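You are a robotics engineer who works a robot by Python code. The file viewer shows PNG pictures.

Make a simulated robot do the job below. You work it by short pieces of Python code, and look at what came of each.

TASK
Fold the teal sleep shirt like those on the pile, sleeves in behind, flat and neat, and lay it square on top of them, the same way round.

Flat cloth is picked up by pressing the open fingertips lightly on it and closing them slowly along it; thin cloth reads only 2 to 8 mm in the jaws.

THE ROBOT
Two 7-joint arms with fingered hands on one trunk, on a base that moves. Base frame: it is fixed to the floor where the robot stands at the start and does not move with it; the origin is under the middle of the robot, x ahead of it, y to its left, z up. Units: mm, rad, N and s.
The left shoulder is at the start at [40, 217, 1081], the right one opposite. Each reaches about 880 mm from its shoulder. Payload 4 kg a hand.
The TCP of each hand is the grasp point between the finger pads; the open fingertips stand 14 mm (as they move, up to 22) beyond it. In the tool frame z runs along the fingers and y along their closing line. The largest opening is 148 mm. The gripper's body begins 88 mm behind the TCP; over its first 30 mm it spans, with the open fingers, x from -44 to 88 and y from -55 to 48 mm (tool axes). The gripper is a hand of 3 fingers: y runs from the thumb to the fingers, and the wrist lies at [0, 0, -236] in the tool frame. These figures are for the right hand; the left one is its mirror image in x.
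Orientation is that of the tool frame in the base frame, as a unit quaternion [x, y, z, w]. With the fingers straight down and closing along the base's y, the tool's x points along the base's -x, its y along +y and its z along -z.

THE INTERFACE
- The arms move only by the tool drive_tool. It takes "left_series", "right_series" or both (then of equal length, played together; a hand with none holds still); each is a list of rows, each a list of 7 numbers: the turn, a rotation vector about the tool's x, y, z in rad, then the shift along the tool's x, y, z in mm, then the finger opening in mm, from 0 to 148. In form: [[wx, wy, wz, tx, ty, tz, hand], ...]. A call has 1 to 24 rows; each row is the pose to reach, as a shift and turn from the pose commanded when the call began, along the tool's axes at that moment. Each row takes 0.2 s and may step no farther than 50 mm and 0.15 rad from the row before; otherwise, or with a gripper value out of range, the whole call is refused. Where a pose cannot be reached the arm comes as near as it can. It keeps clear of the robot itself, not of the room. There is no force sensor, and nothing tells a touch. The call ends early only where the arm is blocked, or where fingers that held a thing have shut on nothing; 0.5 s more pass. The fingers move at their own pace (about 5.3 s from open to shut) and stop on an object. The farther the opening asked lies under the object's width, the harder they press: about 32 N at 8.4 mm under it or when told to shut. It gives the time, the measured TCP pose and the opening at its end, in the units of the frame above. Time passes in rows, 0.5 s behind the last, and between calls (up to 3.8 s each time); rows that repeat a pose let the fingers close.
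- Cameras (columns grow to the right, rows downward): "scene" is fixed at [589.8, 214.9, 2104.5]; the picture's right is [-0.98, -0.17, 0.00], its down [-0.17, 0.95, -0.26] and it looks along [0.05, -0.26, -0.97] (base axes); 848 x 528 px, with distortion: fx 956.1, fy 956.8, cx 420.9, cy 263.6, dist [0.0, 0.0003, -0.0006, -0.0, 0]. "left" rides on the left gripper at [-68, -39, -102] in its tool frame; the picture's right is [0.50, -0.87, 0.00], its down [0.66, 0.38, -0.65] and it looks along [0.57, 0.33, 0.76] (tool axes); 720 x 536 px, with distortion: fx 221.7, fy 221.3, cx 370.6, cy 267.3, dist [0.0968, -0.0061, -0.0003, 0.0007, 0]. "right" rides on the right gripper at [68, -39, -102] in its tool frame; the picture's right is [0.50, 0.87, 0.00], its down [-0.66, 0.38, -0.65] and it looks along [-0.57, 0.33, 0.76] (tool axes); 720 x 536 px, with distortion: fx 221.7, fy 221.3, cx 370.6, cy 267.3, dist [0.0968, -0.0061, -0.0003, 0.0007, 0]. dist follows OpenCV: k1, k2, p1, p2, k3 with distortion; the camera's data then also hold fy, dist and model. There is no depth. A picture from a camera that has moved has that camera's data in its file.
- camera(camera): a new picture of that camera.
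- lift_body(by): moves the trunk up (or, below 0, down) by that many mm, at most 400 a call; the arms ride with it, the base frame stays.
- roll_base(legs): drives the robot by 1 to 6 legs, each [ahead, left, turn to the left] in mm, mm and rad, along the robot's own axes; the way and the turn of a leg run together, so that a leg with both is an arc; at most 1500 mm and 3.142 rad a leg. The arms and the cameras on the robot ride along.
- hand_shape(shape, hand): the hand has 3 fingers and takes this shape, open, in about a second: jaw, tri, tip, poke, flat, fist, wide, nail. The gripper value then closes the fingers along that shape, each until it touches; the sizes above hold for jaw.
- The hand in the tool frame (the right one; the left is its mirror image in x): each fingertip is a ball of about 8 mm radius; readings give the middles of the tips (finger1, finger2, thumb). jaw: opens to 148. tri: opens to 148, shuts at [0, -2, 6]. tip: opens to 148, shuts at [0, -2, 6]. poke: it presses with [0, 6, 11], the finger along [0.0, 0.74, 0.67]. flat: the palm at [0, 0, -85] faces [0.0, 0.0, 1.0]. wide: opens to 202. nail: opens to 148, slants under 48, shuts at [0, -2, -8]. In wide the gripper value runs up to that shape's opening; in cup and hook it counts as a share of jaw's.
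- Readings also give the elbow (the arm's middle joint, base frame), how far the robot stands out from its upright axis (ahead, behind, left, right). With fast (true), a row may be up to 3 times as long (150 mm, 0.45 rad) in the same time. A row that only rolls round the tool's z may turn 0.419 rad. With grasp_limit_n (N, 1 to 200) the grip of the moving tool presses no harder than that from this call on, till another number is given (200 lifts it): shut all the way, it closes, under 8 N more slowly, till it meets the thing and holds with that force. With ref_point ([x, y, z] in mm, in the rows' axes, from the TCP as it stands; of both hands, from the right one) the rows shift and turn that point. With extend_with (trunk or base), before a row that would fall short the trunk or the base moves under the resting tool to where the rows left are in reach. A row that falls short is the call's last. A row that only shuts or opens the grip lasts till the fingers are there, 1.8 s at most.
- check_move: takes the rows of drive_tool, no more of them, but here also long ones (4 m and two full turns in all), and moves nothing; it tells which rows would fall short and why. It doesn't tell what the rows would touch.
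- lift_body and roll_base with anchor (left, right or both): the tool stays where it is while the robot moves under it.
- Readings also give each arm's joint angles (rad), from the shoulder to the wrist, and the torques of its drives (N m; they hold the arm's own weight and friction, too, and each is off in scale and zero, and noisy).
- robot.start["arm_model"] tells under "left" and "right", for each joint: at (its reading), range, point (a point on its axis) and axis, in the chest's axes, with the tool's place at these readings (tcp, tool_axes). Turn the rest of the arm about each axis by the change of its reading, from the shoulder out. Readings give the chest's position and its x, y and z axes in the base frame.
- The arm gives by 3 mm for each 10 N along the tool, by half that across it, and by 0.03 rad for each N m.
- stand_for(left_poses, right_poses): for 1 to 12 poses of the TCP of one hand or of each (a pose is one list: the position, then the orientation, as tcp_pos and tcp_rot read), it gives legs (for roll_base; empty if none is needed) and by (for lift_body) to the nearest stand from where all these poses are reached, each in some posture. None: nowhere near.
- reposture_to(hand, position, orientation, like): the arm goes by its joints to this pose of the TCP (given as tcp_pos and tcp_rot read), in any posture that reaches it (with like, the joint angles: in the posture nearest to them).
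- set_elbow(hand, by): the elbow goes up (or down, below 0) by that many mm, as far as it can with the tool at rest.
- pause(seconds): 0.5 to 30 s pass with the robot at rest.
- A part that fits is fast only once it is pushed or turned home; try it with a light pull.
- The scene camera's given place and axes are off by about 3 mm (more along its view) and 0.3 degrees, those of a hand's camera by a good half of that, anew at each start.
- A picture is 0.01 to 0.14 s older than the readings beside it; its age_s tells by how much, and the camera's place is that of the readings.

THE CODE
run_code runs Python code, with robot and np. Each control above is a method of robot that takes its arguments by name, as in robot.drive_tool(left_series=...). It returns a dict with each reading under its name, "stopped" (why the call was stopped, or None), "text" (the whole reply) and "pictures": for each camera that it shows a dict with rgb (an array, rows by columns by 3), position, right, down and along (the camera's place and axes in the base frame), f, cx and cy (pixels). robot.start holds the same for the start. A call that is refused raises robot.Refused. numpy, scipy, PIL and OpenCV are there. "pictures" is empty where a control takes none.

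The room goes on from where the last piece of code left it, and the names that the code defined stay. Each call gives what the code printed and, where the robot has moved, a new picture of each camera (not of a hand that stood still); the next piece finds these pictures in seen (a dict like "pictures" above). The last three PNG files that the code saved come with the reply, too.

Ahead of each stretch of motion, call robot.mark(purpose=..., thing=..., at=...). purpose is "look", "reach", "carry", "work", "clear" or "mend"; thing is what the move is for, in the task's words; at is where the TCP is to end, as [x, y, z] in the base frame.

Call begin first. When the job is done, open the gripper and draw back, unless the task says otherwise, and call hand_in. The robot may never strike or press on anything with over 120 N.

Request:
begin()

```text
The code runs in /workdir/runs/start0.
t: 0.0
left_tcp_pos: [400.8, 211.0, 1091.4]
left_tcp_rot: [-0.001, 1.0, -0.001, 0.0]
left_finger_gap: 148.0
left_shape: jaw
left_fingertips: [[-71.0, 41.4, 6.6], [70.4, 40.3, 6.8], [-0.3, -82.2, 6.0]]
left_joint angles: [2.154, 0.764, -1.529, 1.88, -1.89, 2.339, -1.232]
left_joint torques: [19.48, -3.2, 8.0, -2.52, 0.17, -0.01, -0.24]
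left_elbow: [277.0, 448.0, 1238.0]
right_tcp_pos: [417.8, -173.5, 1089.3]
right_tcp_rot: [0.0, 1.0, 0.0, 0.0]
right_finger_gap: 148.0
right_shape: jaw
right_fingertips: [[70.8, 40.9, 6.1], [-70.6, 41.2, 6.1], [0.5, -82.9, 6.0]]
right_joint angles: [2.037, 0.649, -1.396, 1.815, -2.018, 2.438, 1.915]
right_joint torques: [12.31, -5.2, 3.54, -1.11, -0.15, -0.17, -0.08]
right_elbow: [313.0, -414.0, 1224.0]
trunk travel left (down, up): [-251.0, 255.0]
robot x, y, heading: [-2.2, -2.9, -0.002]
stands out: [500.0, 280.0, 510.0, 480.0]
chest position: [4.5, 0.2, 1080.0]
chest axes: [[1.0, 0.0, -0.0042], [0.0, 1.0, -0.0002], [0.0042, 0.0002, 1.0]]
at 0 s; pictures: scene, right, left
```

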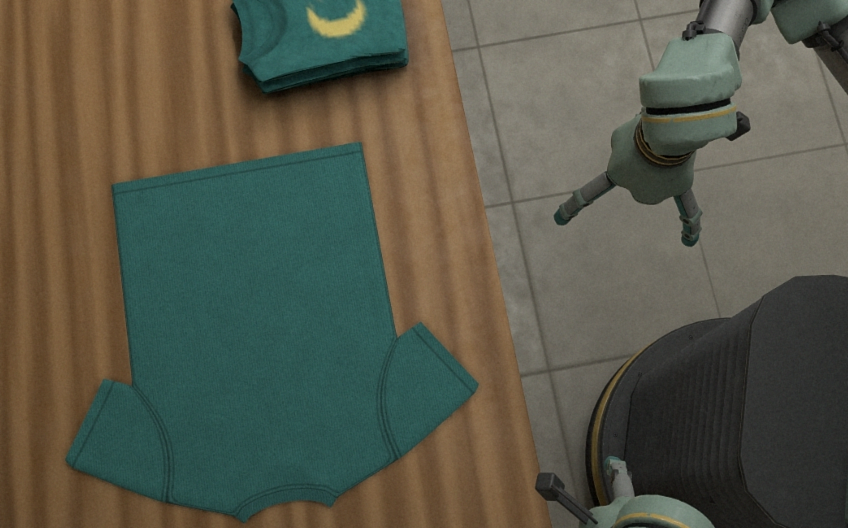

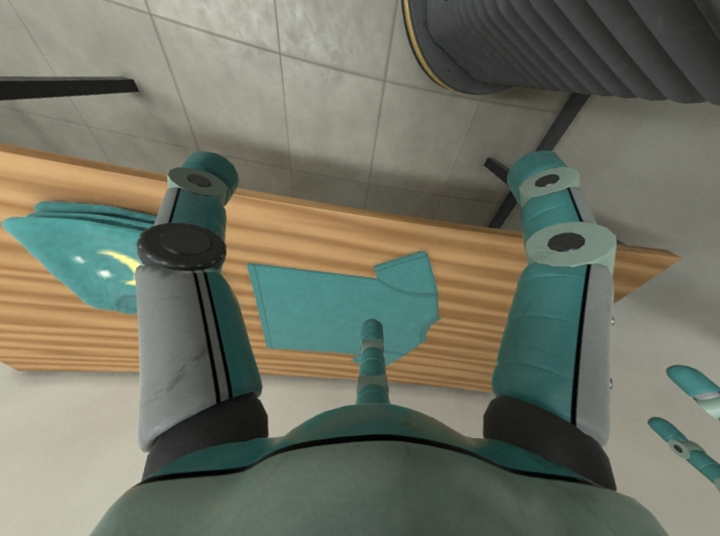

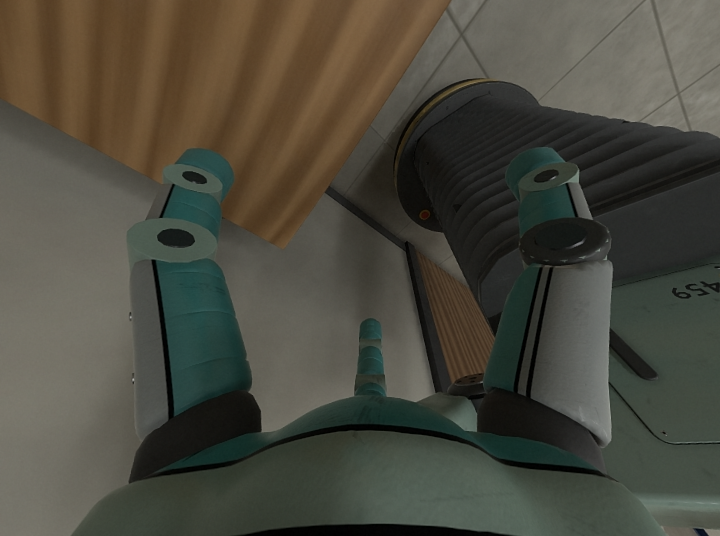

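```python
import json
from PIL import Image
S=robot.start
for k,v in S.items():
    if k not in('pictures','text'): print(k, v)
for n,p in S['pictures'].items():
    print(n,{k:(v if k!='rgb' else v.shape) for k,v in p.items()})
Image.fromarray(S['pictures']['scene']['rgb']).resize((1696,1056),Image.LANCZOS).save('s0.png')
Image.fromarray(S['pictures']['right']['rgb']).resize((1440,1072),Image.LANCZOS).save('r0.png')
```

```text
stopped None
t 0.0
left_tcp_pos [400.8, 211.0, 1091.4]
left_tcp_rot [-0.001, 1.0, -0.001, 0.0]
left_finger_gap 148.0
left_shape jaw
left_fingertips [[-71.0, 41.4, 6.6], [70.4, 40.3, 6.8], [-0.3, -82.2, 6.0]]
left_joint angles [2.154, 0.764, -1.529, 1.88, -1.89, 2.339, -1.232]
left_joint torques [19.48, -3.2, 8.0, -2.52, 0.17, -0.01, -0.24]
left_elbow [277.0, 448.0, 1238.0]
right_tcp_pos [417.8, -173.5, 1089.3]
right_tcp_rot [0.0, 1.0, 0.0, 0.0]
right_finger_gap 148.0
right_shape jaw
right_fingertips [[70.8, 40.9, 6.1], [-70.6, 41.2, 6.1], [0.5, -82.9, 6.0]]
right_joint angles [2.037, 0.649, -1.396, 1.815, -2.018, 2.438, 1.915]
right_joint torques [12.31, -5.2, 3.54, -1.11, -0.15, -0.17, -0.08]
right_elbow [313.0, -414.0, 1224.0]
trunk travel left (down, up) [-251.0, 255.0]
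robot x, y, heading [-2.2, -2.9, -0.002]
stands out [500.0, 280.0, 510.0, 480.0]
chest position [4.5, 0.2, 1080.0]
chest axes [[1.0, 0.0, -0.0042], [0.0, 1.0, -0.0002], [0.0042, 0.0002, 1.0]]
arm_model {'left': {'at': [2.15286, 0.76393, -1.52943, 1.88007, -1.88932, 2.33839, -1.23203], 'range': [[-1.15192, 2.96706], [-0.40143, 2.56563], [-2.56563, 2.56563], [0.03491, 2.51327], [-2.86234, 2.86234], [-2.86234, 2.86234], [-3.00197, 3.00197]], 'point': [[35.5, 146.2, 1.0], [35.5, 216.4, 1.0], [101.4, 292.2, 44.8], [271.8, 447.3, 159.5], [324.7, 380.7, 199.2], [389.6, 211.1, 251.2], [390.1, 211.0, 196.2]], 'axis': [[0.0, -1.0, -0.0002], [-0.5532, -0.0001, 0.833], [-0.6015, -0.6917, -0.3996], [0.5766, -0.0297, -0.8165], [-0.3437, 0.8978, -0.2754], [0.2813, 0.8184, 0.501], [-0.0089, 0.002, 1.0]], 'slides': [False, False, False, False, False, False, False], 'tcp': [391.7, 210.7, 15.6], 'tool_axes': [[-1.0, -0.0025, -0.0089], [-0.0025, 1.0, -0.002], [0.0089, -0.002, -1.0]]}, 'right': {'at': [2.03662, 0.64979, -1.39679, 1.81497, -2.01743, 2.43753, 1.91498], 'range': [[-1.15192, 2.96706], [-0.40143, 2.56563], [-2.56563, 2.56563], [0.03491, 2.51327], [-2.86234, 2.86234], [-2.86234, 2.86234], [-3.00197, 3.00197]], 'point': [[35.5, -146.6, 0.9], [35.5, -216.7, 0.9], [113.3, -283.0, 40.4], [308.4, -414.2, 145.4], [356.2, -345.5, 187.8], [406.8, -174.1, 249.1], [407.2, -174.1, 194.1]], 'axis': [[0.0, -1.0, -0.0002], [0.4529, 0.0002, -0.8916], [0.7099, -0.6051, 0.3605], [-0.5394, -0.1379, 0.8307], [0.2678, 0.9072, 0.3245], [-0.2878, 0.8158, -0.5017], [0.0082, 0.001, -1.0]], 'slides': [False, False, False, False, False, False, False], 'tcp': [408.7, -173.9, 13.4], 'tool_axes': [[-1.0, 0.0004, -0.0082], [0.0004, 1.0, 0.001], [0.0082, 0.001, -1.0]]}}
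scene {'position': array([ 589.8,  214.9, 2104.5]), 'right': array([-0.9849, -0.1733,  0.    ]), 'down': array([-0.1674,  0.9509, -0.2602]), 'along': array([ 0.0451, -0.2563, -0.9655]), 'f': 956.1, 'cx': 420.9, 'cy': 263.6, 'fy': 956.8, 'dist': array([ 0.    ,  0.0003, -0.0006, -0.    ,  0.    ]), 'model': 'radial', 'age_s': 0.076, 'rgb': (528, 848, 3)}
right {'position': array([ 349.9, -213.3, 1191.8]), 'right': array([-0.4996,  0.8662,  0.0023]), 'down': array([0.6559, 0.3765, 0.6543]), 'along': array([ 0.5659,  0.3283, -0.7563]), 'f': 221.7, 'cx': 370.6, 'cy': 267.3, 'fy': 221.3, 'dist': array([ 0.0968, -0.0061, -0.0003,  0.0007,  0.    ]), 'model': 'radial', 'age_s': 0.098, 'rgb': (536, 720, 3)}
left {'position': array([ 468.6,  172.8, 1193.4]), 'right': array([-4.979e-01, -8.673e-01,  7.000e-04]), 'down': array([-0.6563,  0.3773,  0.6534]), 'along': array([-0.5669,  0.3248, -0.757 ]), 'f': 221.7, 'cx': 370.6, 'cy': 267.3, 'fy': 221.3, 'dist': array([ 0.0968, -0.0061, -0.0003,  0.0007,  0.    ]), 'model': 'radial', 'age_s': 0.098, 'rgb': (536, 720, 3)}
at 0 s; pictures: s0.png, r0.png
```

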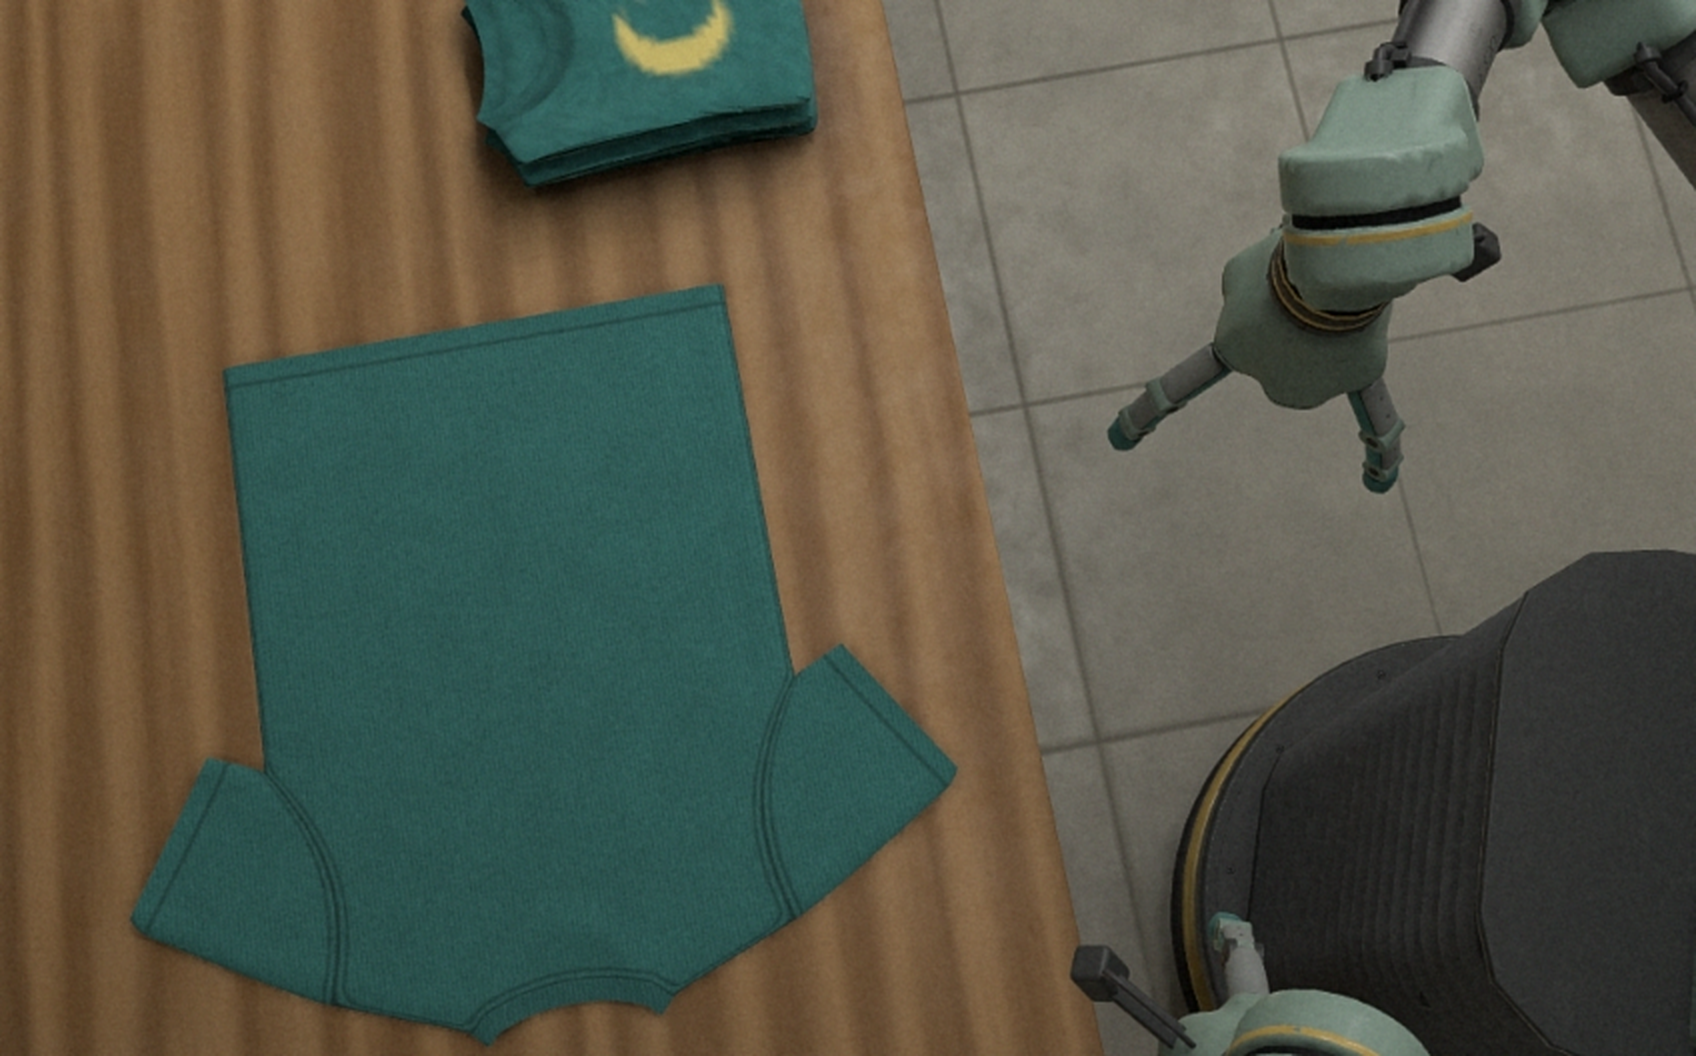

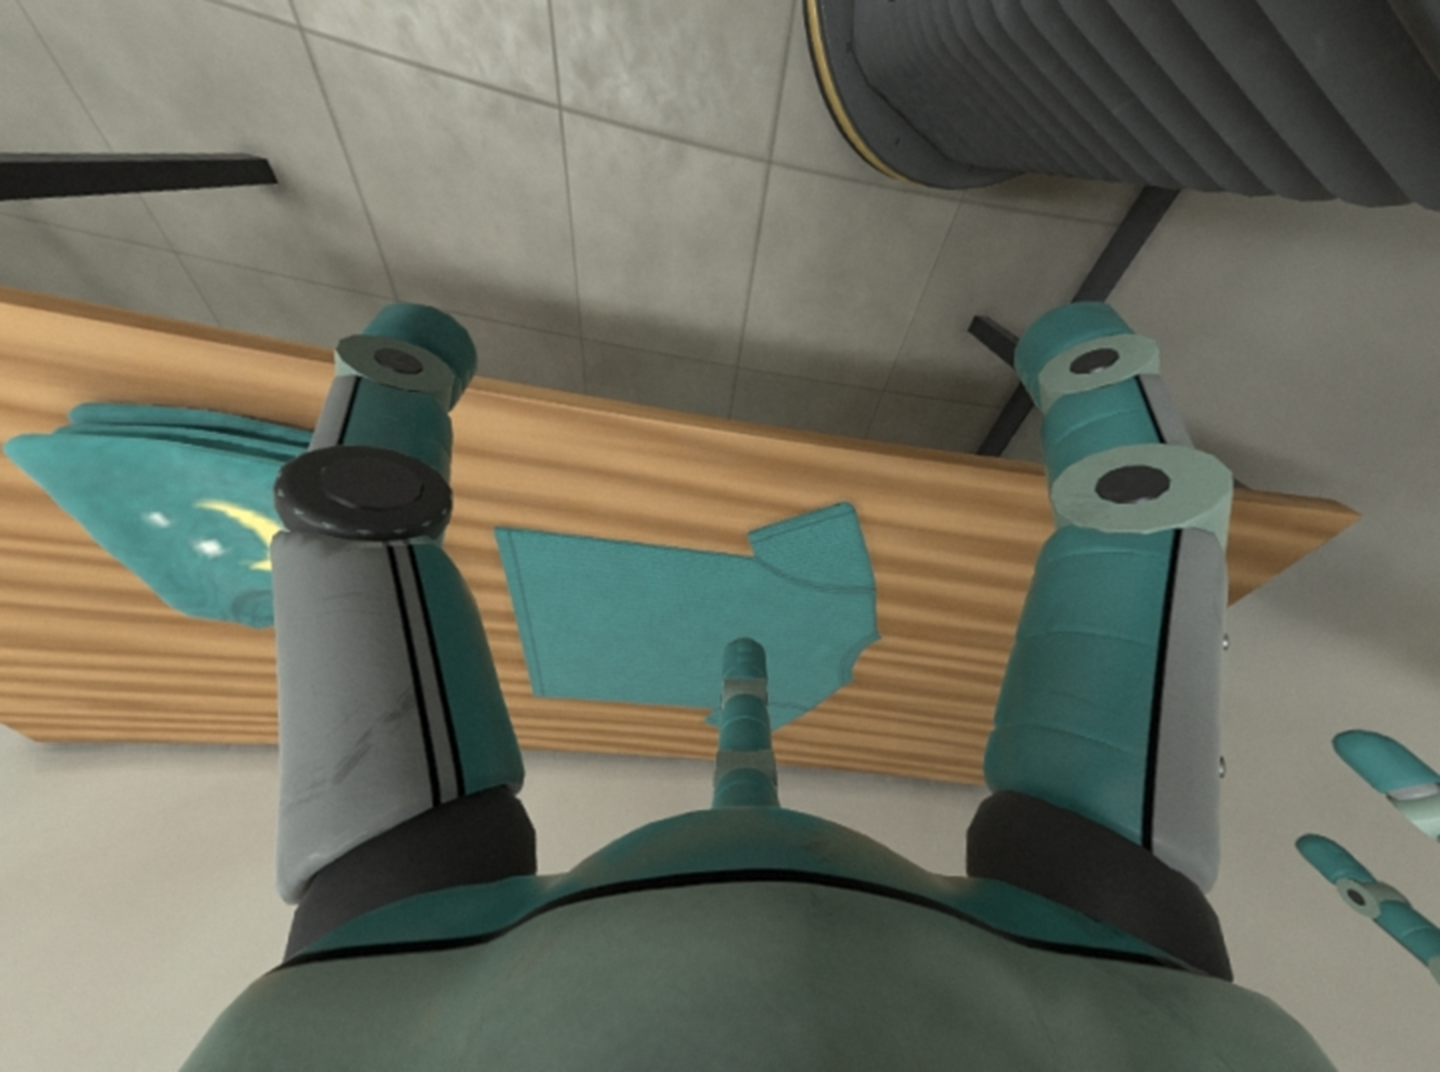

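```python
import cv2
from scipy.spatial.transform import Rotation as Rot
np.set_printoptions(precision=1,suppress=True,linewidth=160)
def KD(p): return np.array([[p['f'],0,p['cx']],[0,p.get('fy',p['f']),p['cy']],[0,0,1.]]), np.array(p['dist'],float)
def Rm(p): return np.array([p['right'],p['down'],p['along']],float)
def ray(p,uv):
    K,D=KD(p)
    n=cv2.undistortPointsIter(np.array([[uv]],float),K,D,None,None,(3,100,1e-9))[0,0]
    d=Rm(p).T@np.array([n[0],n[1],1]); return np.array(p['position'],float),d/np.linalg.norm(d)
def onz(p,uv,z):
    o,d=ray(p,uv); return o+d*(z-o[2])/d[2]
def proj(p,P):
    K,D=KD(p); P=np.atleast_2d(np.array(P,float))
    c=(P-p['position'])@Rm(p).T
    return cv2.projectPoints(c,np.zeros(3),np.zeros(3),K,D)[0][:,0]
def tri(obs):
    A=np.zeros((3,3));b=np.zeros(3);rs=[]
    for p,uv in obs:
        o,d=ray(p,uv);M=np.eye(3)-np.outer(d,d);A+=M;b+=M@o;rs.append((o,M))
    X=np.linalg.solve(A,b);return X,[round(float(np.linalg.norm(M@(X-o))),1) for o,M in rs]
sc=S['pictures']['scene'];rc=S['pictures']['right'];lc=S['pictures']['left']
h=lambda u,v:((u-.5)/2,(v-.5)/2)
for n,a,b in [('hem near',(723,285),(495,528)),('hem far',(223,369),(534,695)),('slv near low',(841,644),(748,535)),('slv near top',(958,770),(852,502)),('collar near',(665,1014),(881,637)),('pit',(794,674),(755,557))]:
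    print(n,tri([(sc,h(*a)),(rc,h(*b))]))
def crop(p,box,s,name):
    im=Image.fromarray(p['rgb']).crop(box);im.resize((int(im.width*s),int(im.height*s)),Image.BICUBIC).save(name)
crop(sc,(210,0,430,120),6,'a.png');crop(rc,(0,170,200,340),6,'b.png')
```

```text
hem near (array([ 766.7, -290.6,  806.7]), [3.7, 3.7])
hem far (array([1110.3, -167. ,  801.1]), [3.3, 3.3])
slv near low (array([634.3, -44. , 810.6]), [3.6, 3.6])
slv near top (array([539.9,  27.8, 811.2]), [4.4, 4.4])
collar near (array([706.4, 217.9, 807.1]), [1.8, 1.8])
pit (array([662.4, -18. , 807.9]), [3.9, 3.9])
at 0 s; pictures: a.png, b.png
```

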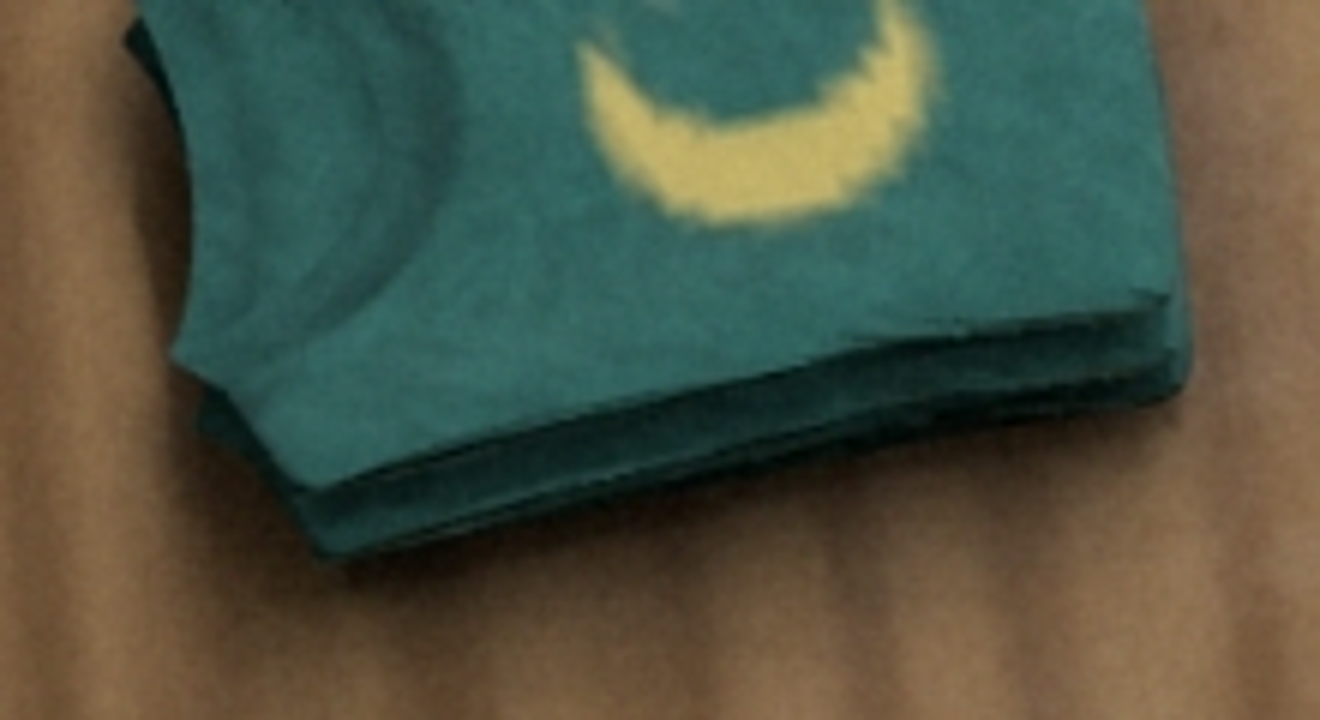

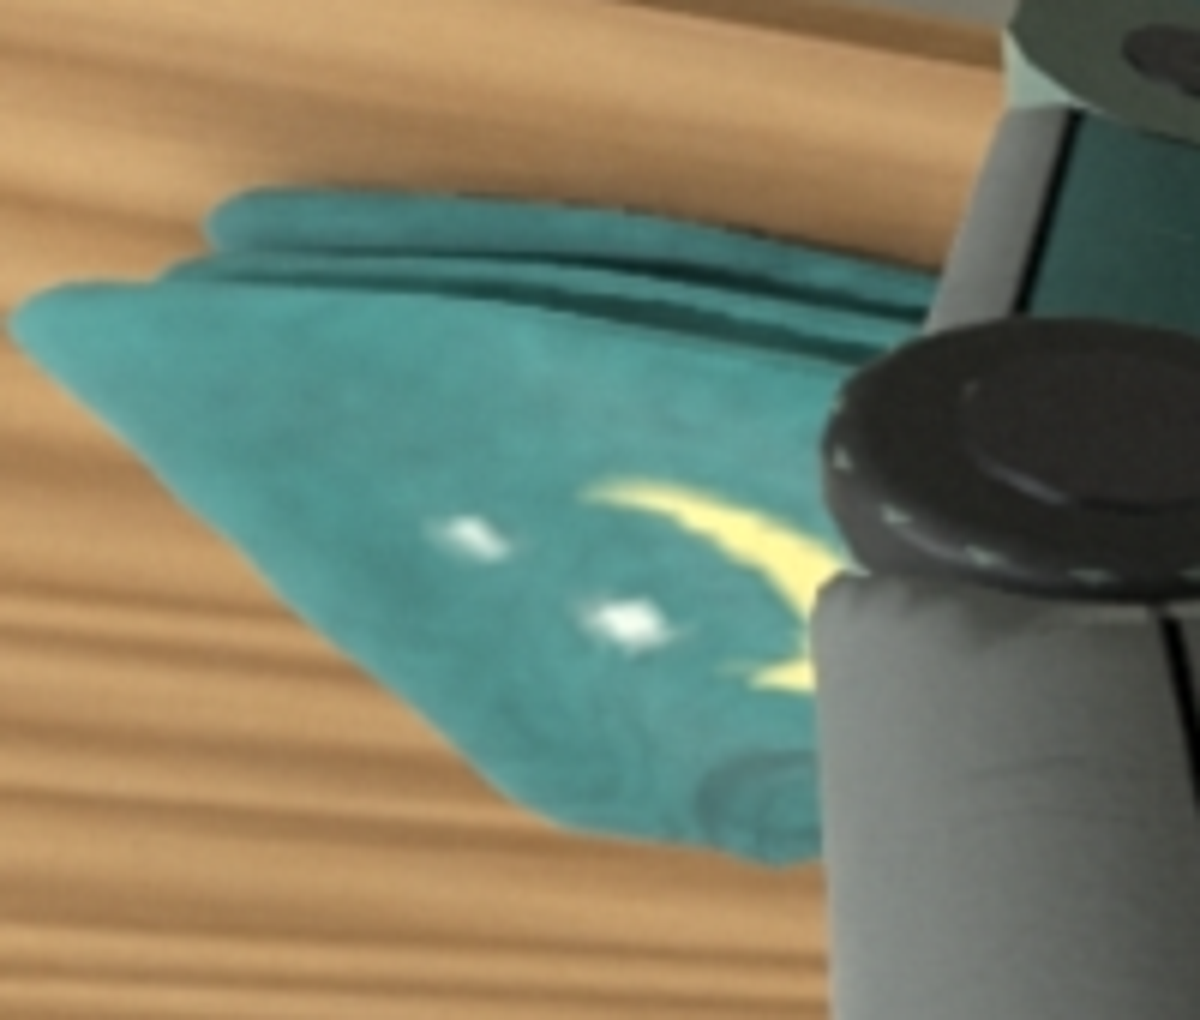

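```python
from PIL import ImageDraw
def ortho(p,z,xr,yr,s=1.5,name=None,grid=50,marks=None,gain=1.0):
    # up = +x, left = +y
    W=int((yr[1]-yr[0])*s);H=int((xr[1]-xr[0])*s)
    ys=yr[1]-(np.arange(W)+.5)/s; xs=xr[1]-(np.arange(H)+.5)/s
    X,Y=np.meshgrid(xs,ys,indexing='ij')
    P=np.stack([X,Y,np.full_like(X,z)],-1).reshape(-1,3)
    c=(P-p['position'])@Rm(p).T
    K,D=KD(p);zz=np.maximum(c[:,2],1e-3);x=c[:,0]/zz;y=c[:,1]/zz;r2=x*x+y*y
    f=1+D[0]*r2+D[1]*r2*r2
    xd=x*f+2*D[2]*x*y+D[3]*(r2+2*x*x);yd=y*f+D[2]*(r2+2*y*y)+2*D[3]*x*y
    u=(K[0,0]*xd+K[0,2]);v=(K[1,1]*yd+K[1,2]);bad=(c[:,2]<1)|(r2>6);u[bad]=-10
    im=cv2.remap(p['rgb'],u.reshape(H,W).astype('f4'),v.reshape(H,W).astype('f4'),cv2.INTER_CUBIC)
    im=np.clip(im*gain,0,255).astype('u1')
    I=Image.fromarray(im);d=ImageDraw.Draw(I,'RGBA')
    if grid:
        for x in range(int(np.ceil(xr[0]/grid))*grid,int(xr[1]),grid):
            d.line([(0,(xr[1]-x)*s),(W,(xr[1]-x)*s)],fill=(255,255,255,50));d.text((2,(xr[1]-x)*s),str(x),fill=(255,255,0,255))
        for y in range(int(np.ceil(yr[0]/grid))*grid,int(yr[1]),grid):
            d.line([((yr[1]-y)*s,0),((yr[1]-y)*s,H)],fill=(255,255,255,50));d.text(((yr[1]-y)*s+2,2),str(y),fill=(255,255,0,255))
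    for m in (marks or []):
        u,v=(yr[1]-m[1])*s,(xr[1]-m[0])*s;d.ellipse([u-3,v-3,u+3,v+3],outline=(255,0,0,255))
    if name:I.save(name)
    return I
ortho(sc,807,(400,1250),(-750,350),1.4,'a.png',gain=1.3)
ortho(rc,807,(400,1250),(-900,350),1.2,'b.png')
pts={'hem near':(723,285),'hem far':(223,369),'pit near':(794,674),'pit far':(265,768),'slv near low':(841,644),'slv near top':(958,770),'slv far low':(207,758),'slv far top':(131,922),'sh near':(797,919),'sh far':(336,1005),'col near':(665,1014),'col far':(488,1046),'neck near':(676,994),'neck far':(474,1033)}
SP={k:onz(sc,h(*v),807) for k,v in pts.items()}
for k,v in SP.items():print(k,v)
c6=lambda u,v,x0,y0:(x0+(u+.5)/6-.5,y0+(v+.5)/6-.5)
print('moon tip1',tri([(sc,c6(582,42,210,0)),(rc,c6(735,675,0,170))]))
for z in (840,850,860):
    print(z,[onz(sc,c6(*q,210,0),z) for q in[(315,490),(1168,292),(172,352),(1143,0)]],[onz(rc,c6(*q,0,170),z) for q in [(12,320),(550,825),(780,866)]])
print([onz(sc,c6(*q,210,0),807) for q in[(330,560),(1185,395)]],onz(rc,c6(210,215,0,170),812))
```

```text
hem near [ 767.6 -294.4  807. ]
hem far [1109.3 -168.6  807. ]
pit near [665.1 -21.1 807. ]
pit far [1007.6  105.1  807. ]
slv near low [636.9 -47.4 807. ]
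slv near top [543.4  24.7 807. ]
slv far low [1048.2  105.3  807. ]
slv far top [1069.8  220.3  807. ]
sh near [633.4 141.4 807. ]
sh far [922.4 248.8 807. ]
col near [707.9 216.8 807. ]
col far [818.1 256.9 807. ]
neck near [703.3 203.  807. ]
neck far [829.  250.4 807. ]
moon tip1 (array([ 880.5, -469.7,  851.6]), [1.8, 1.8])
840 [array([ 921.9, -349.3,  840. ]), array([ 729.1, -436.5,  840. ]), array([ 963.9, -378.9,  840. ]), array([ 749.3, -513.4,  840. ])] [array([ 820.1, -604.2,  840. ]), array([1016.3, -531.6,  840. ]), array([1012.4, -470.4,  840. ])]
850 [array([ 919.3, -344.8,  850. ]), array([ 728. , -431.4,  850. ]), array([ 960.9, -374.2,  850. ]), array([ 748. , -507.7,  850. ])] [array([ 806.8, -593.1,  850. ]), array([ 997.4, -522.6,  850. ]), array([ 993.6, -463.1,  850. ])]
860 [array([ 916.6, -340.4,  860. ]), array([ 726.9, -426.2,  860. ]), array([ 958. , -369.5,  860. ]), array([ 746.7, -501.9,  860. ])] [array([ 793.4, -582. ,  860. ]), array([ 978.5, -513.5,  860. ]), array([ 974.7, -455.8,  860. ])]
[array([ 922.9, -346.3,  807. ]), array([ 723.6, -426.6,  807. ])] [ 790.5 -587.1  812. ]
at 0 s; pictures: a.png, b.png
```

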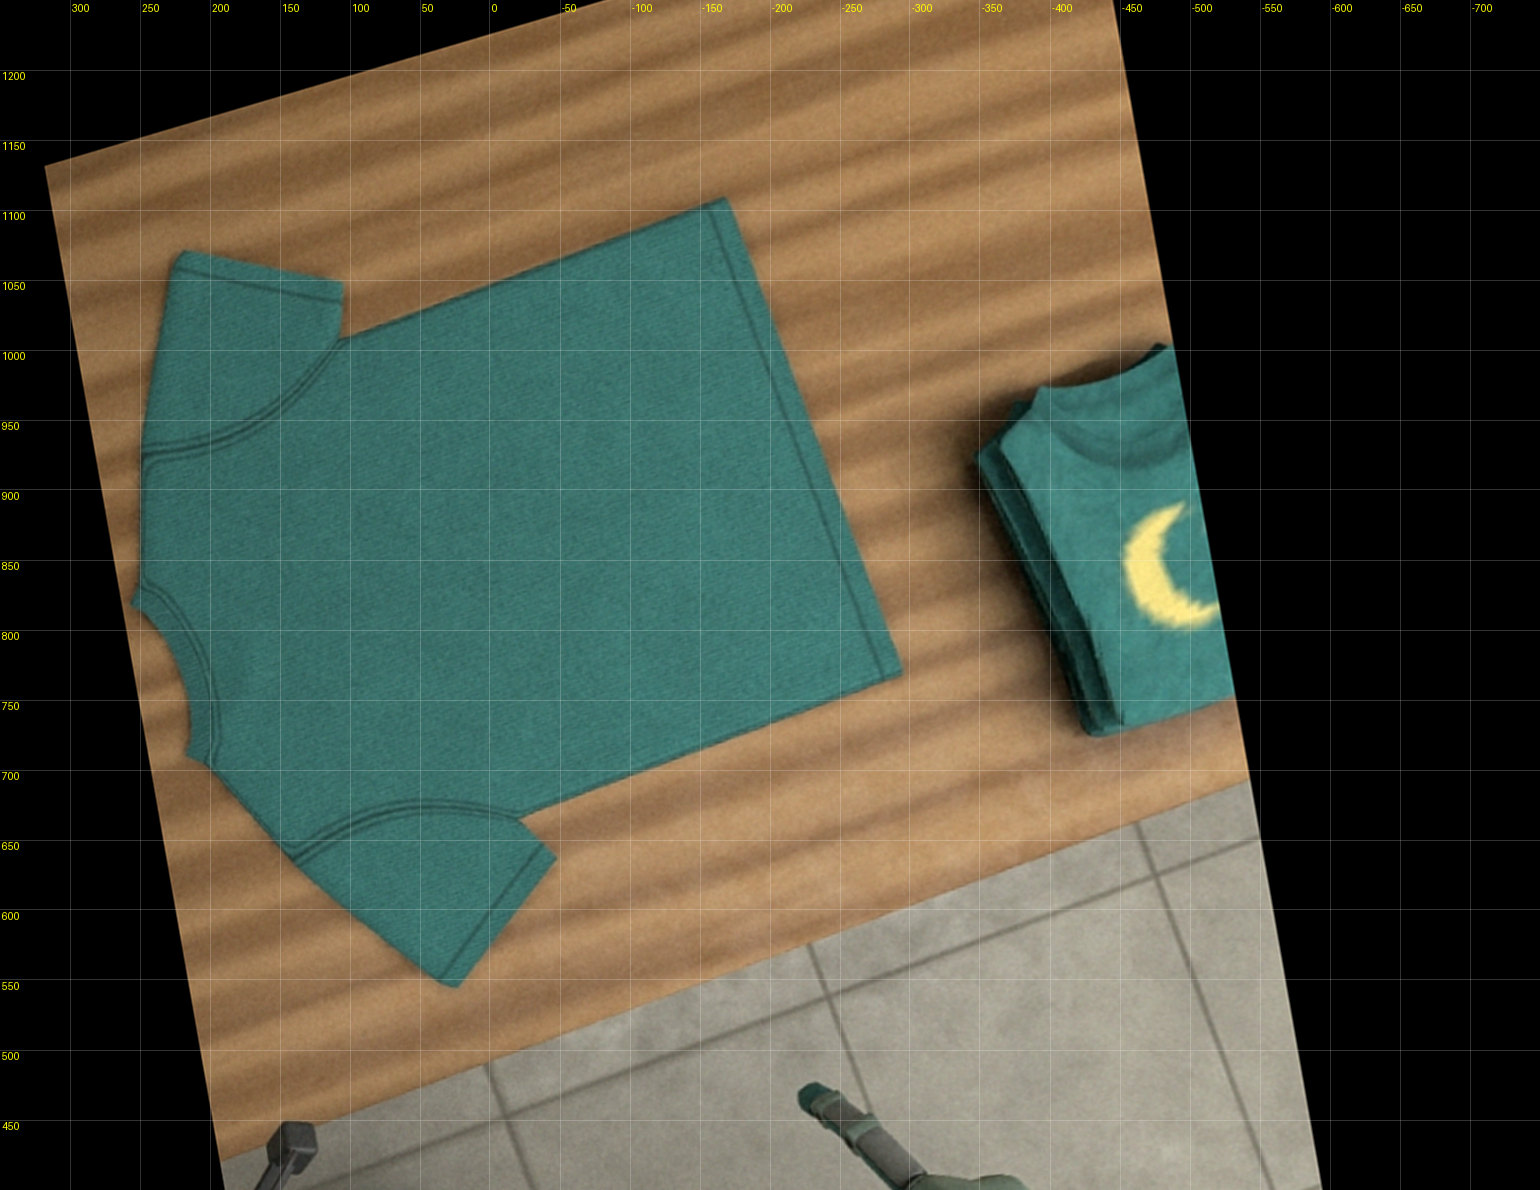

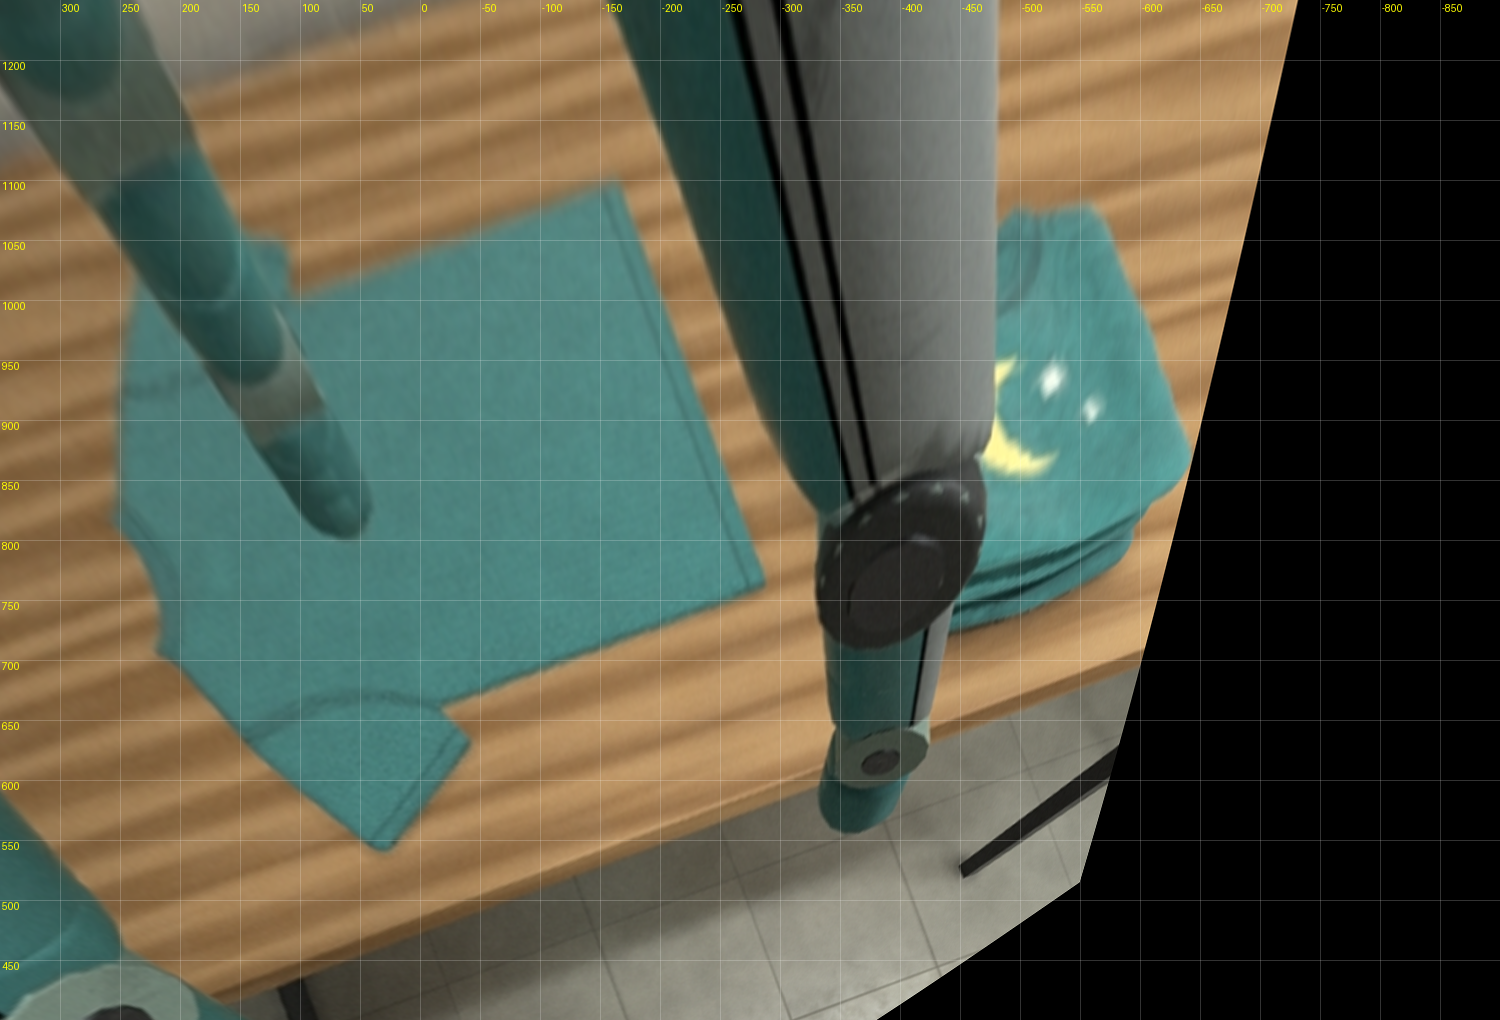

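```python
TH=np.radians(20.3);U=np.array([np.cos(TH),np.sin(TH),0]);V=np.array([-np.sin(TH),np.cos(TH),0]);Z=np.array([0,0,1.])
RT=np.array([U,V,Z]).T
def W(u,v,z): return RT@np.array([u,v,z],float)
def T(P): return RT.T@np.array(P,float)
for k,v in SP.items():print(k,T(v))
print('edge',[T(onz(sc,h(*q),807)) for q in[(884,2),(970,412),(1101,1050)]])
print('table corners rc',[T(onz(rc,h(*q),807)) for q in[(1362,517),(38,741),(600,752),(980,785)]])
print('table corner lc',T(onz(lc,(284,248),807)))
print('feet',[T(onz(rc,h(*q),20)) for q in[(272,170),(975,322)]])
for z in (100,150,200,250):print('base',z,[onz(sc,h(*q),z) for q in[(1172,900),(1225,760),(1330,668),(1450,636)]])
for z in (600,700,800,900):print('col',z,[onz(sc,h(*q),z) for q in[(1480,920),(1503,650),(1530,592),(1590,552),(1490,975)]])
Image.fromarray(np.clip(lc['rgb']*1.8,0,255).astype('u1')).resize((1440,1072),Image.LANCZOS).save('a.png')
Image.fromarray(np.clip(sc['rgb'][250:,560:]*2.0,0,255).astype('u1')).resize((288*4,278*4),Image.LANCZOS).save('b.png')
def ori(yaw=0,tilt=0,tdir=0):
    # table frame; yaw 0: fingers (tool +y) toward +v ; tilt: fingers lean toward direction tdir (deg from +u)
    R0=Rot.from_euler('z',yaw,degrees=True)*Rot.from_quat([0,1,0,0])
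    d=np.array([np.cos(np.radians(tdir)),np.sin(np.radians(tdir)),0])
    ax=np.cross([0,0,-1],d)
    return Rot.from_matrix(RT)*Rot.from_rotvec(ax*np.radians(tilt))*R0
def pose(u,v,z,R): return list(map(float,W(u,v,z)))+list(map(float,R.as_quat()))
for tilt in (0,20,35,50):
  for ul in (970,1050):
    try:
        r=robot.stand_for(left_poses=[pose(ul,-170,825,ori(0,tilt))],right_poses=[pose(965,-520,825,ori(0,tilt))]);print(tilt,ul,r['text'])
    except Exception as e:print(e)
```

```text
hem near [ 617.7 -542.5  807. ]
hem far [ 981.9 -542.9  807. ]
pit near [ 616.5 -250.5  807. ]
pit far [ 981.5 -251.   807. ]
slv near low [ 580.9 -265.4  807. ]
slv near top [ 518.2 -165.4  807. ]
slv far low [1019.7 -264.9  807. ]
slv far top [1079.8 -164.5  807. ]
sh near [643.1 -87.1 807. ]
sh far [951.5 -86.7 807. ]
col near [739.1 -42.2 807. ]
col far [856.4 -42.9 807. ]
neck near [730.  -53.6 807. ]
neck far [864.3 -52.7 807. ]
edge [array([ 460. , -747.5,  807. ]), array([ 460. , -414.9,  807. ]), array([461.8,  31.5, 807. ])]
table corners rc [array([457.8, 333.2, 807. ]), array([ 1158. , -1231.8,   807. ]), array([1162.4, -437.8,  807. ]), array([1168.5,  328.9,  807. ])]
table corner lc [460.7 331.1 807. ]
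feet [array([  496.8, -1182.5,    20. ]), array([494.2, 288.4,  20. ])]
base 100 [array([279.4,  15.5, 100. ]), array([ 243.3, -137.9,  100. ]), array([ 145.2, -254.9,  100. ]), array([  22.5, -311.7,  100. ])]
base 150 [array([287.2,  20.4, 150. ]), array([ 251.9, -129.1,  150. ]), array([ 156.3, -243.1,  150. ]), array([  36.7, -298.5,  150. ])]
base 200 [array([294.9,  25.4, 200. ]), array([ 260.6, -120.3,  200. ]), array([ 167.3, -231.4,  200. ]), array([  50.8, -285.4,  200. ])]
base 250 [array([302.7,  30.4, 250. ]), array([ 269.2, -111.5,  250. ]), array([ 178.4, -219.7,  250. ]), array([  65. , -272.3,  250. ])]
col 600 [array([120.6,  39.1, 600. ]), array([ 121.2, -176.2,  600. ]), array([ 103.7, -227.7,  600. ]), array([  58.5, -269.5,  600. ]), array([109.4,  79.2, 600. ])]
col 700 [array([151.8,  50.8, 700. ]), array([ 152.3, -150.2,  700. ]), array([ 136. , -198.3,  700. ]), array([  93.8, -237.3,  700. ]), array([141.3,  88.2, 700. ])]
col 800 [array([182.9,  62.5, 800. ]), array([ 183.5, -124.2,  800. ]), array([ 168.4, -168.8,  800. ]), array([ 129.1, -205.1,  800. ]), array([173.2,  97.2, 800. ])]
col 900 [array([214.1,  74.2, 900. ]), array([214.6, -98.2, 900. ]), array([ 200.7, -139.4,  900. ]), array([ 164.4, -172.9,  900. ]), array([205.2, 106.2, 900. ])]
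0 970 legs: None
by: None
0 1050 legs: None
by: None
20 970 legs: [[375.0, -150.0, 0.0], [0.0, 0.0, 0.262]]
by: -100.0
20 1050 legs: None
by: None
35 970 legs: [[375.0, -150.0, 0.0], [0.0, 0.0, 0.262]]
by: -100.0
35 1050 legs: [[375.0, -150.0, 0.0], [0.0, 0.0, 0.262]]
by: -100.0
50 970 legs: [[300.0, -75.0, 0.0], [0.0, 0.0, 0.262]]
by: -100.0
50 1050 legs: [[375.0, -150.0, 0.0], [0.0, 0.0, 0.262]]
by: -100.0
at 0 s; pictures: scene, a.png, b.png
```

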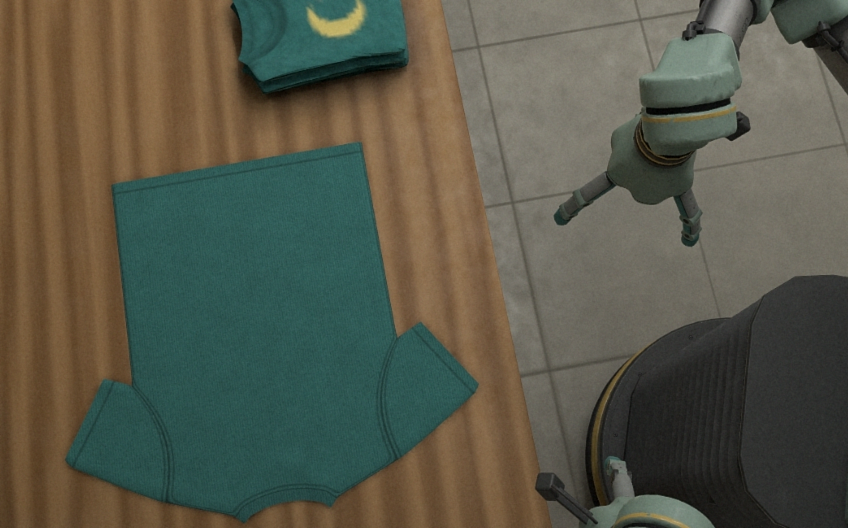

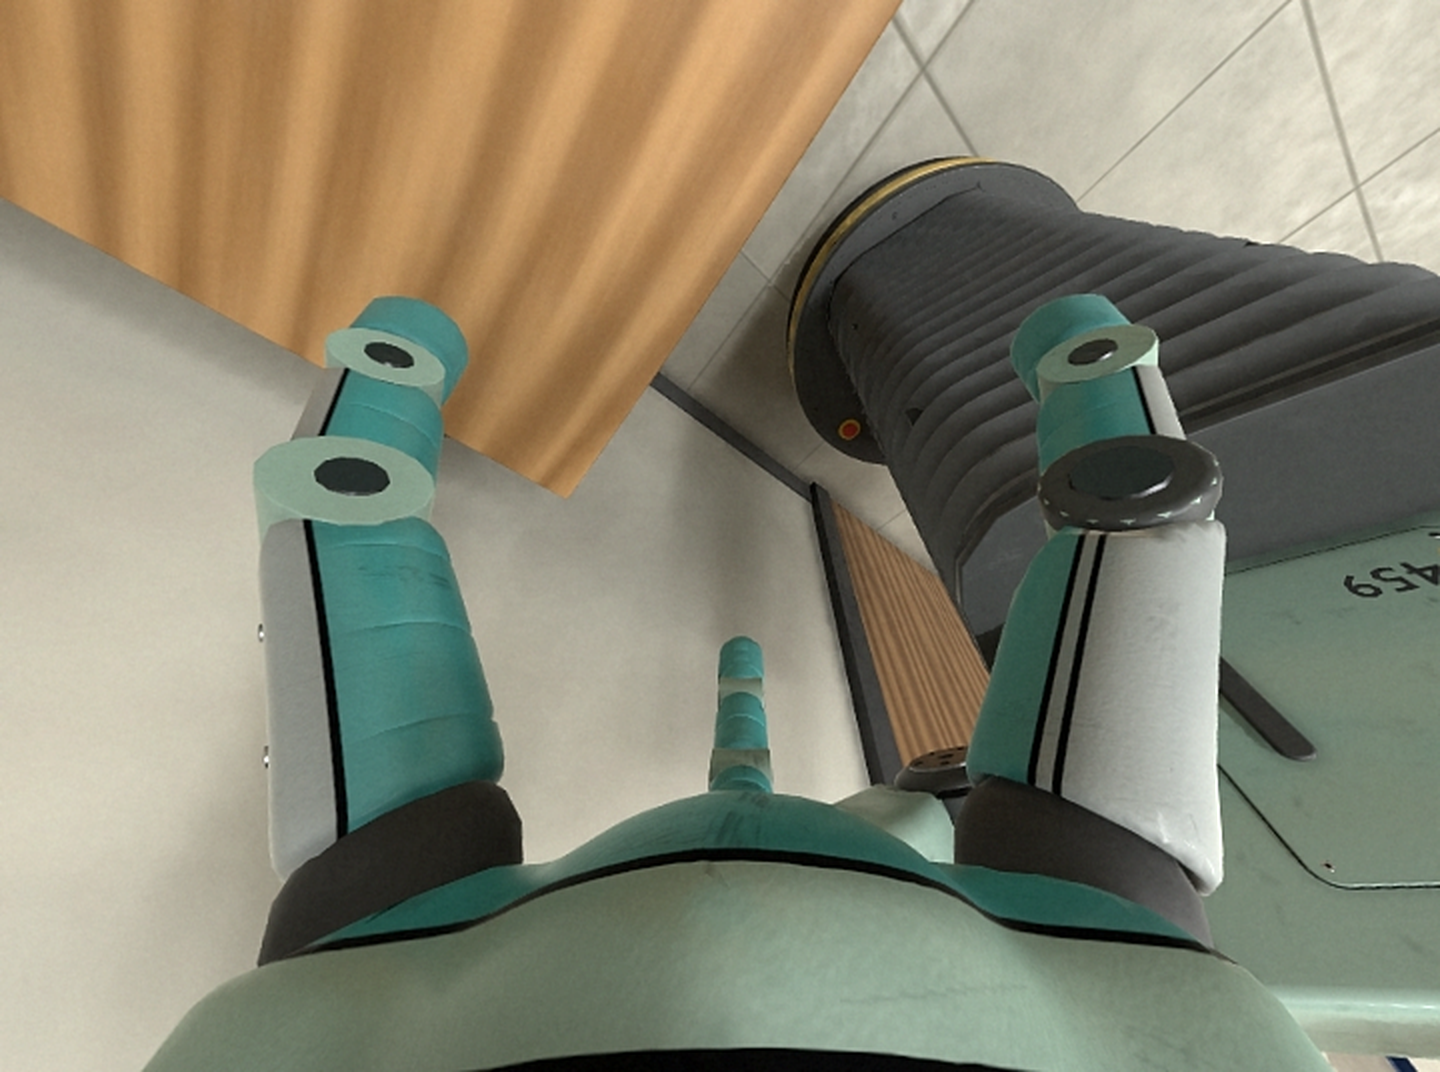

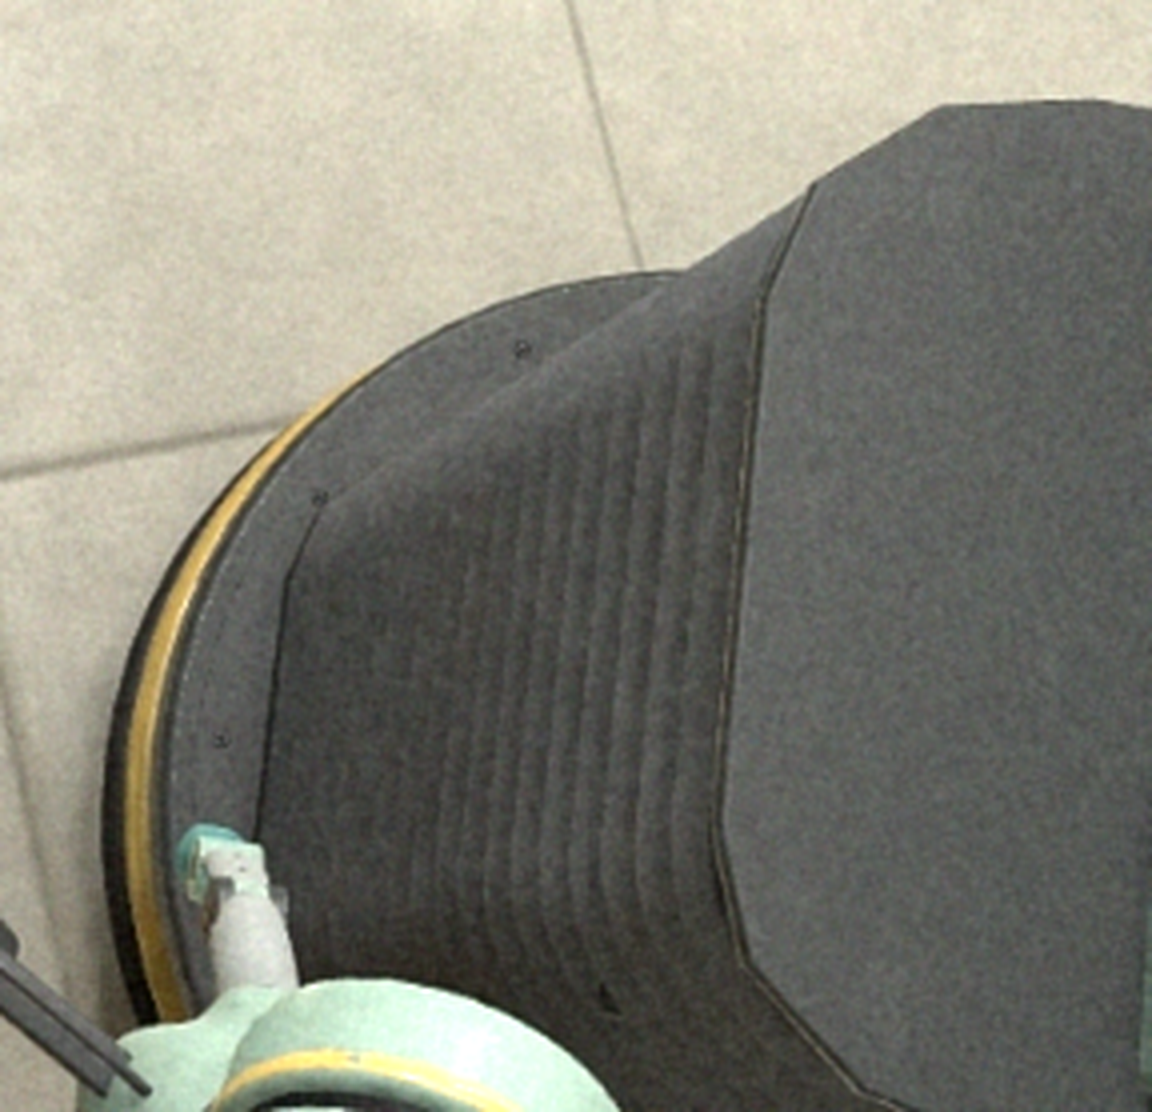

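```python
for z in (800,850,900,950,1000):
    print(z,'sc',[onz(sc,h(*q),z)[:2] for q in[(1480,920),(1503,650)]],'lc',[onz(lc,h(*q),z)[:2] for q in[(1435,335),(1190,428),(1038,485),(965,555)]])
for z in (100,150,200,250,300):
    print(z,'sc',[onz(sc,q,z)[:2] for q in[(632,395),(624.5,460)]],'lc',[onz(lc,h(*q),z)[:2] for q in[(945,200),(850,268),(830,295)]],'rc',[onz(rc,h(*q),z)[:2] for q in[(853,5),(860,62),(900,120)]])
A=S['arm_model']
for s in A:
    p=np.array(A[s]['point']);print(np.linalg.norm(p[3]-p[1]),np.linalg.norm(p[5]-p[3]),np.linalg.norm(p[5]-A[s]['tcp']))
```

```text
800 sc [array([182.9,  62.5]), array([ 183.5, -124.2])] lc [array([  86.7, -210.2]), array([ 82.9, -74.5]), array([81.1, 43.1]), array([ 14.3, 126.8])]
850 sc [array([198.5,  68.3]), array([ 199. , -111.2])] lc [array([ 135.2, -161.5]), array([131.9, -43. ]), array([130.3,  59.6]), array([ 72.1, 132.7])]
900 sc [array([214.1,  74.2]), array([214.6, -98.2])] lc [array([ 183.7, -112.8]), array([180.9, -11.6]), array([179.6,  76.1]), array([129.8, 138.5])]
950 sc [array([229.7,  80. ]), array([230.2, -85.2])] lc [array([232.3, -64.2]), array([229.9,  19.8]), array([228.8,  92.6]), array([187.5, 144.4])]
1000 sc [array([245.3,  85.9]), array([245.8, -72.2])] lc [array([280.8, -15.5]), array([279. ,  51.2]), array([278.1, 109.1]), array([245.3, 150.2])]
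100 sc [array([ 198.6, -113.3]), array([198.2,  22.3])] lc [array([ 186.9, -110.5]), array([177.7,  78.1]), array([153.2, 131.8])] rc [array([ 159.8, -125.7]), array([195.7, -79.5]), array([211. ,  23.7])]
150 sc [array([ 208.4, -105.1]), array([208. ,  27.1])] lc [array([199.8, -97.5]), array([191. ,  82.4]), array([167.6, 133.7])] rc [array([ 168.5, -129.7]), array([202.8, -85.6]), array([217.3,  12.8])]
200 sc [array([218.1, -96.9]), array([217.7,  31.9])] lc [array([212.7, -84.6]), array([204.3,  86.8]), array([182. , 135.6])] rc [array([ 177.2, -133.7]), array([209.9, -91.7]), array([223.7,   2. ])]
250 sc [array([227.9, -88.7]), array([227.5,  36.7])] lc [array([225.6, -71.6]), array([217.6,  91.1]), array([196.4, 137.5])] rc [array([ 185.9, -137.7]), array([216.9, -97.8]), array([230.1,  -8.9])]
300 sc [array([237.7, -80.5]), array([237.3,  41.5])] lc [array([238.5, -58.7]), array([230.9,  95.4]), array([210.9, 139.3])] rc [array([ 194.6, -141.7]), array([ 224., -104.]), array([236.4, -19.7])]
366.43519208722296 279.42113377480956 235.6096984421482
366.55273836107125 279.4356097565234 235.70774276633338
at 0 s; pictures: none, as the robot has not moved
```

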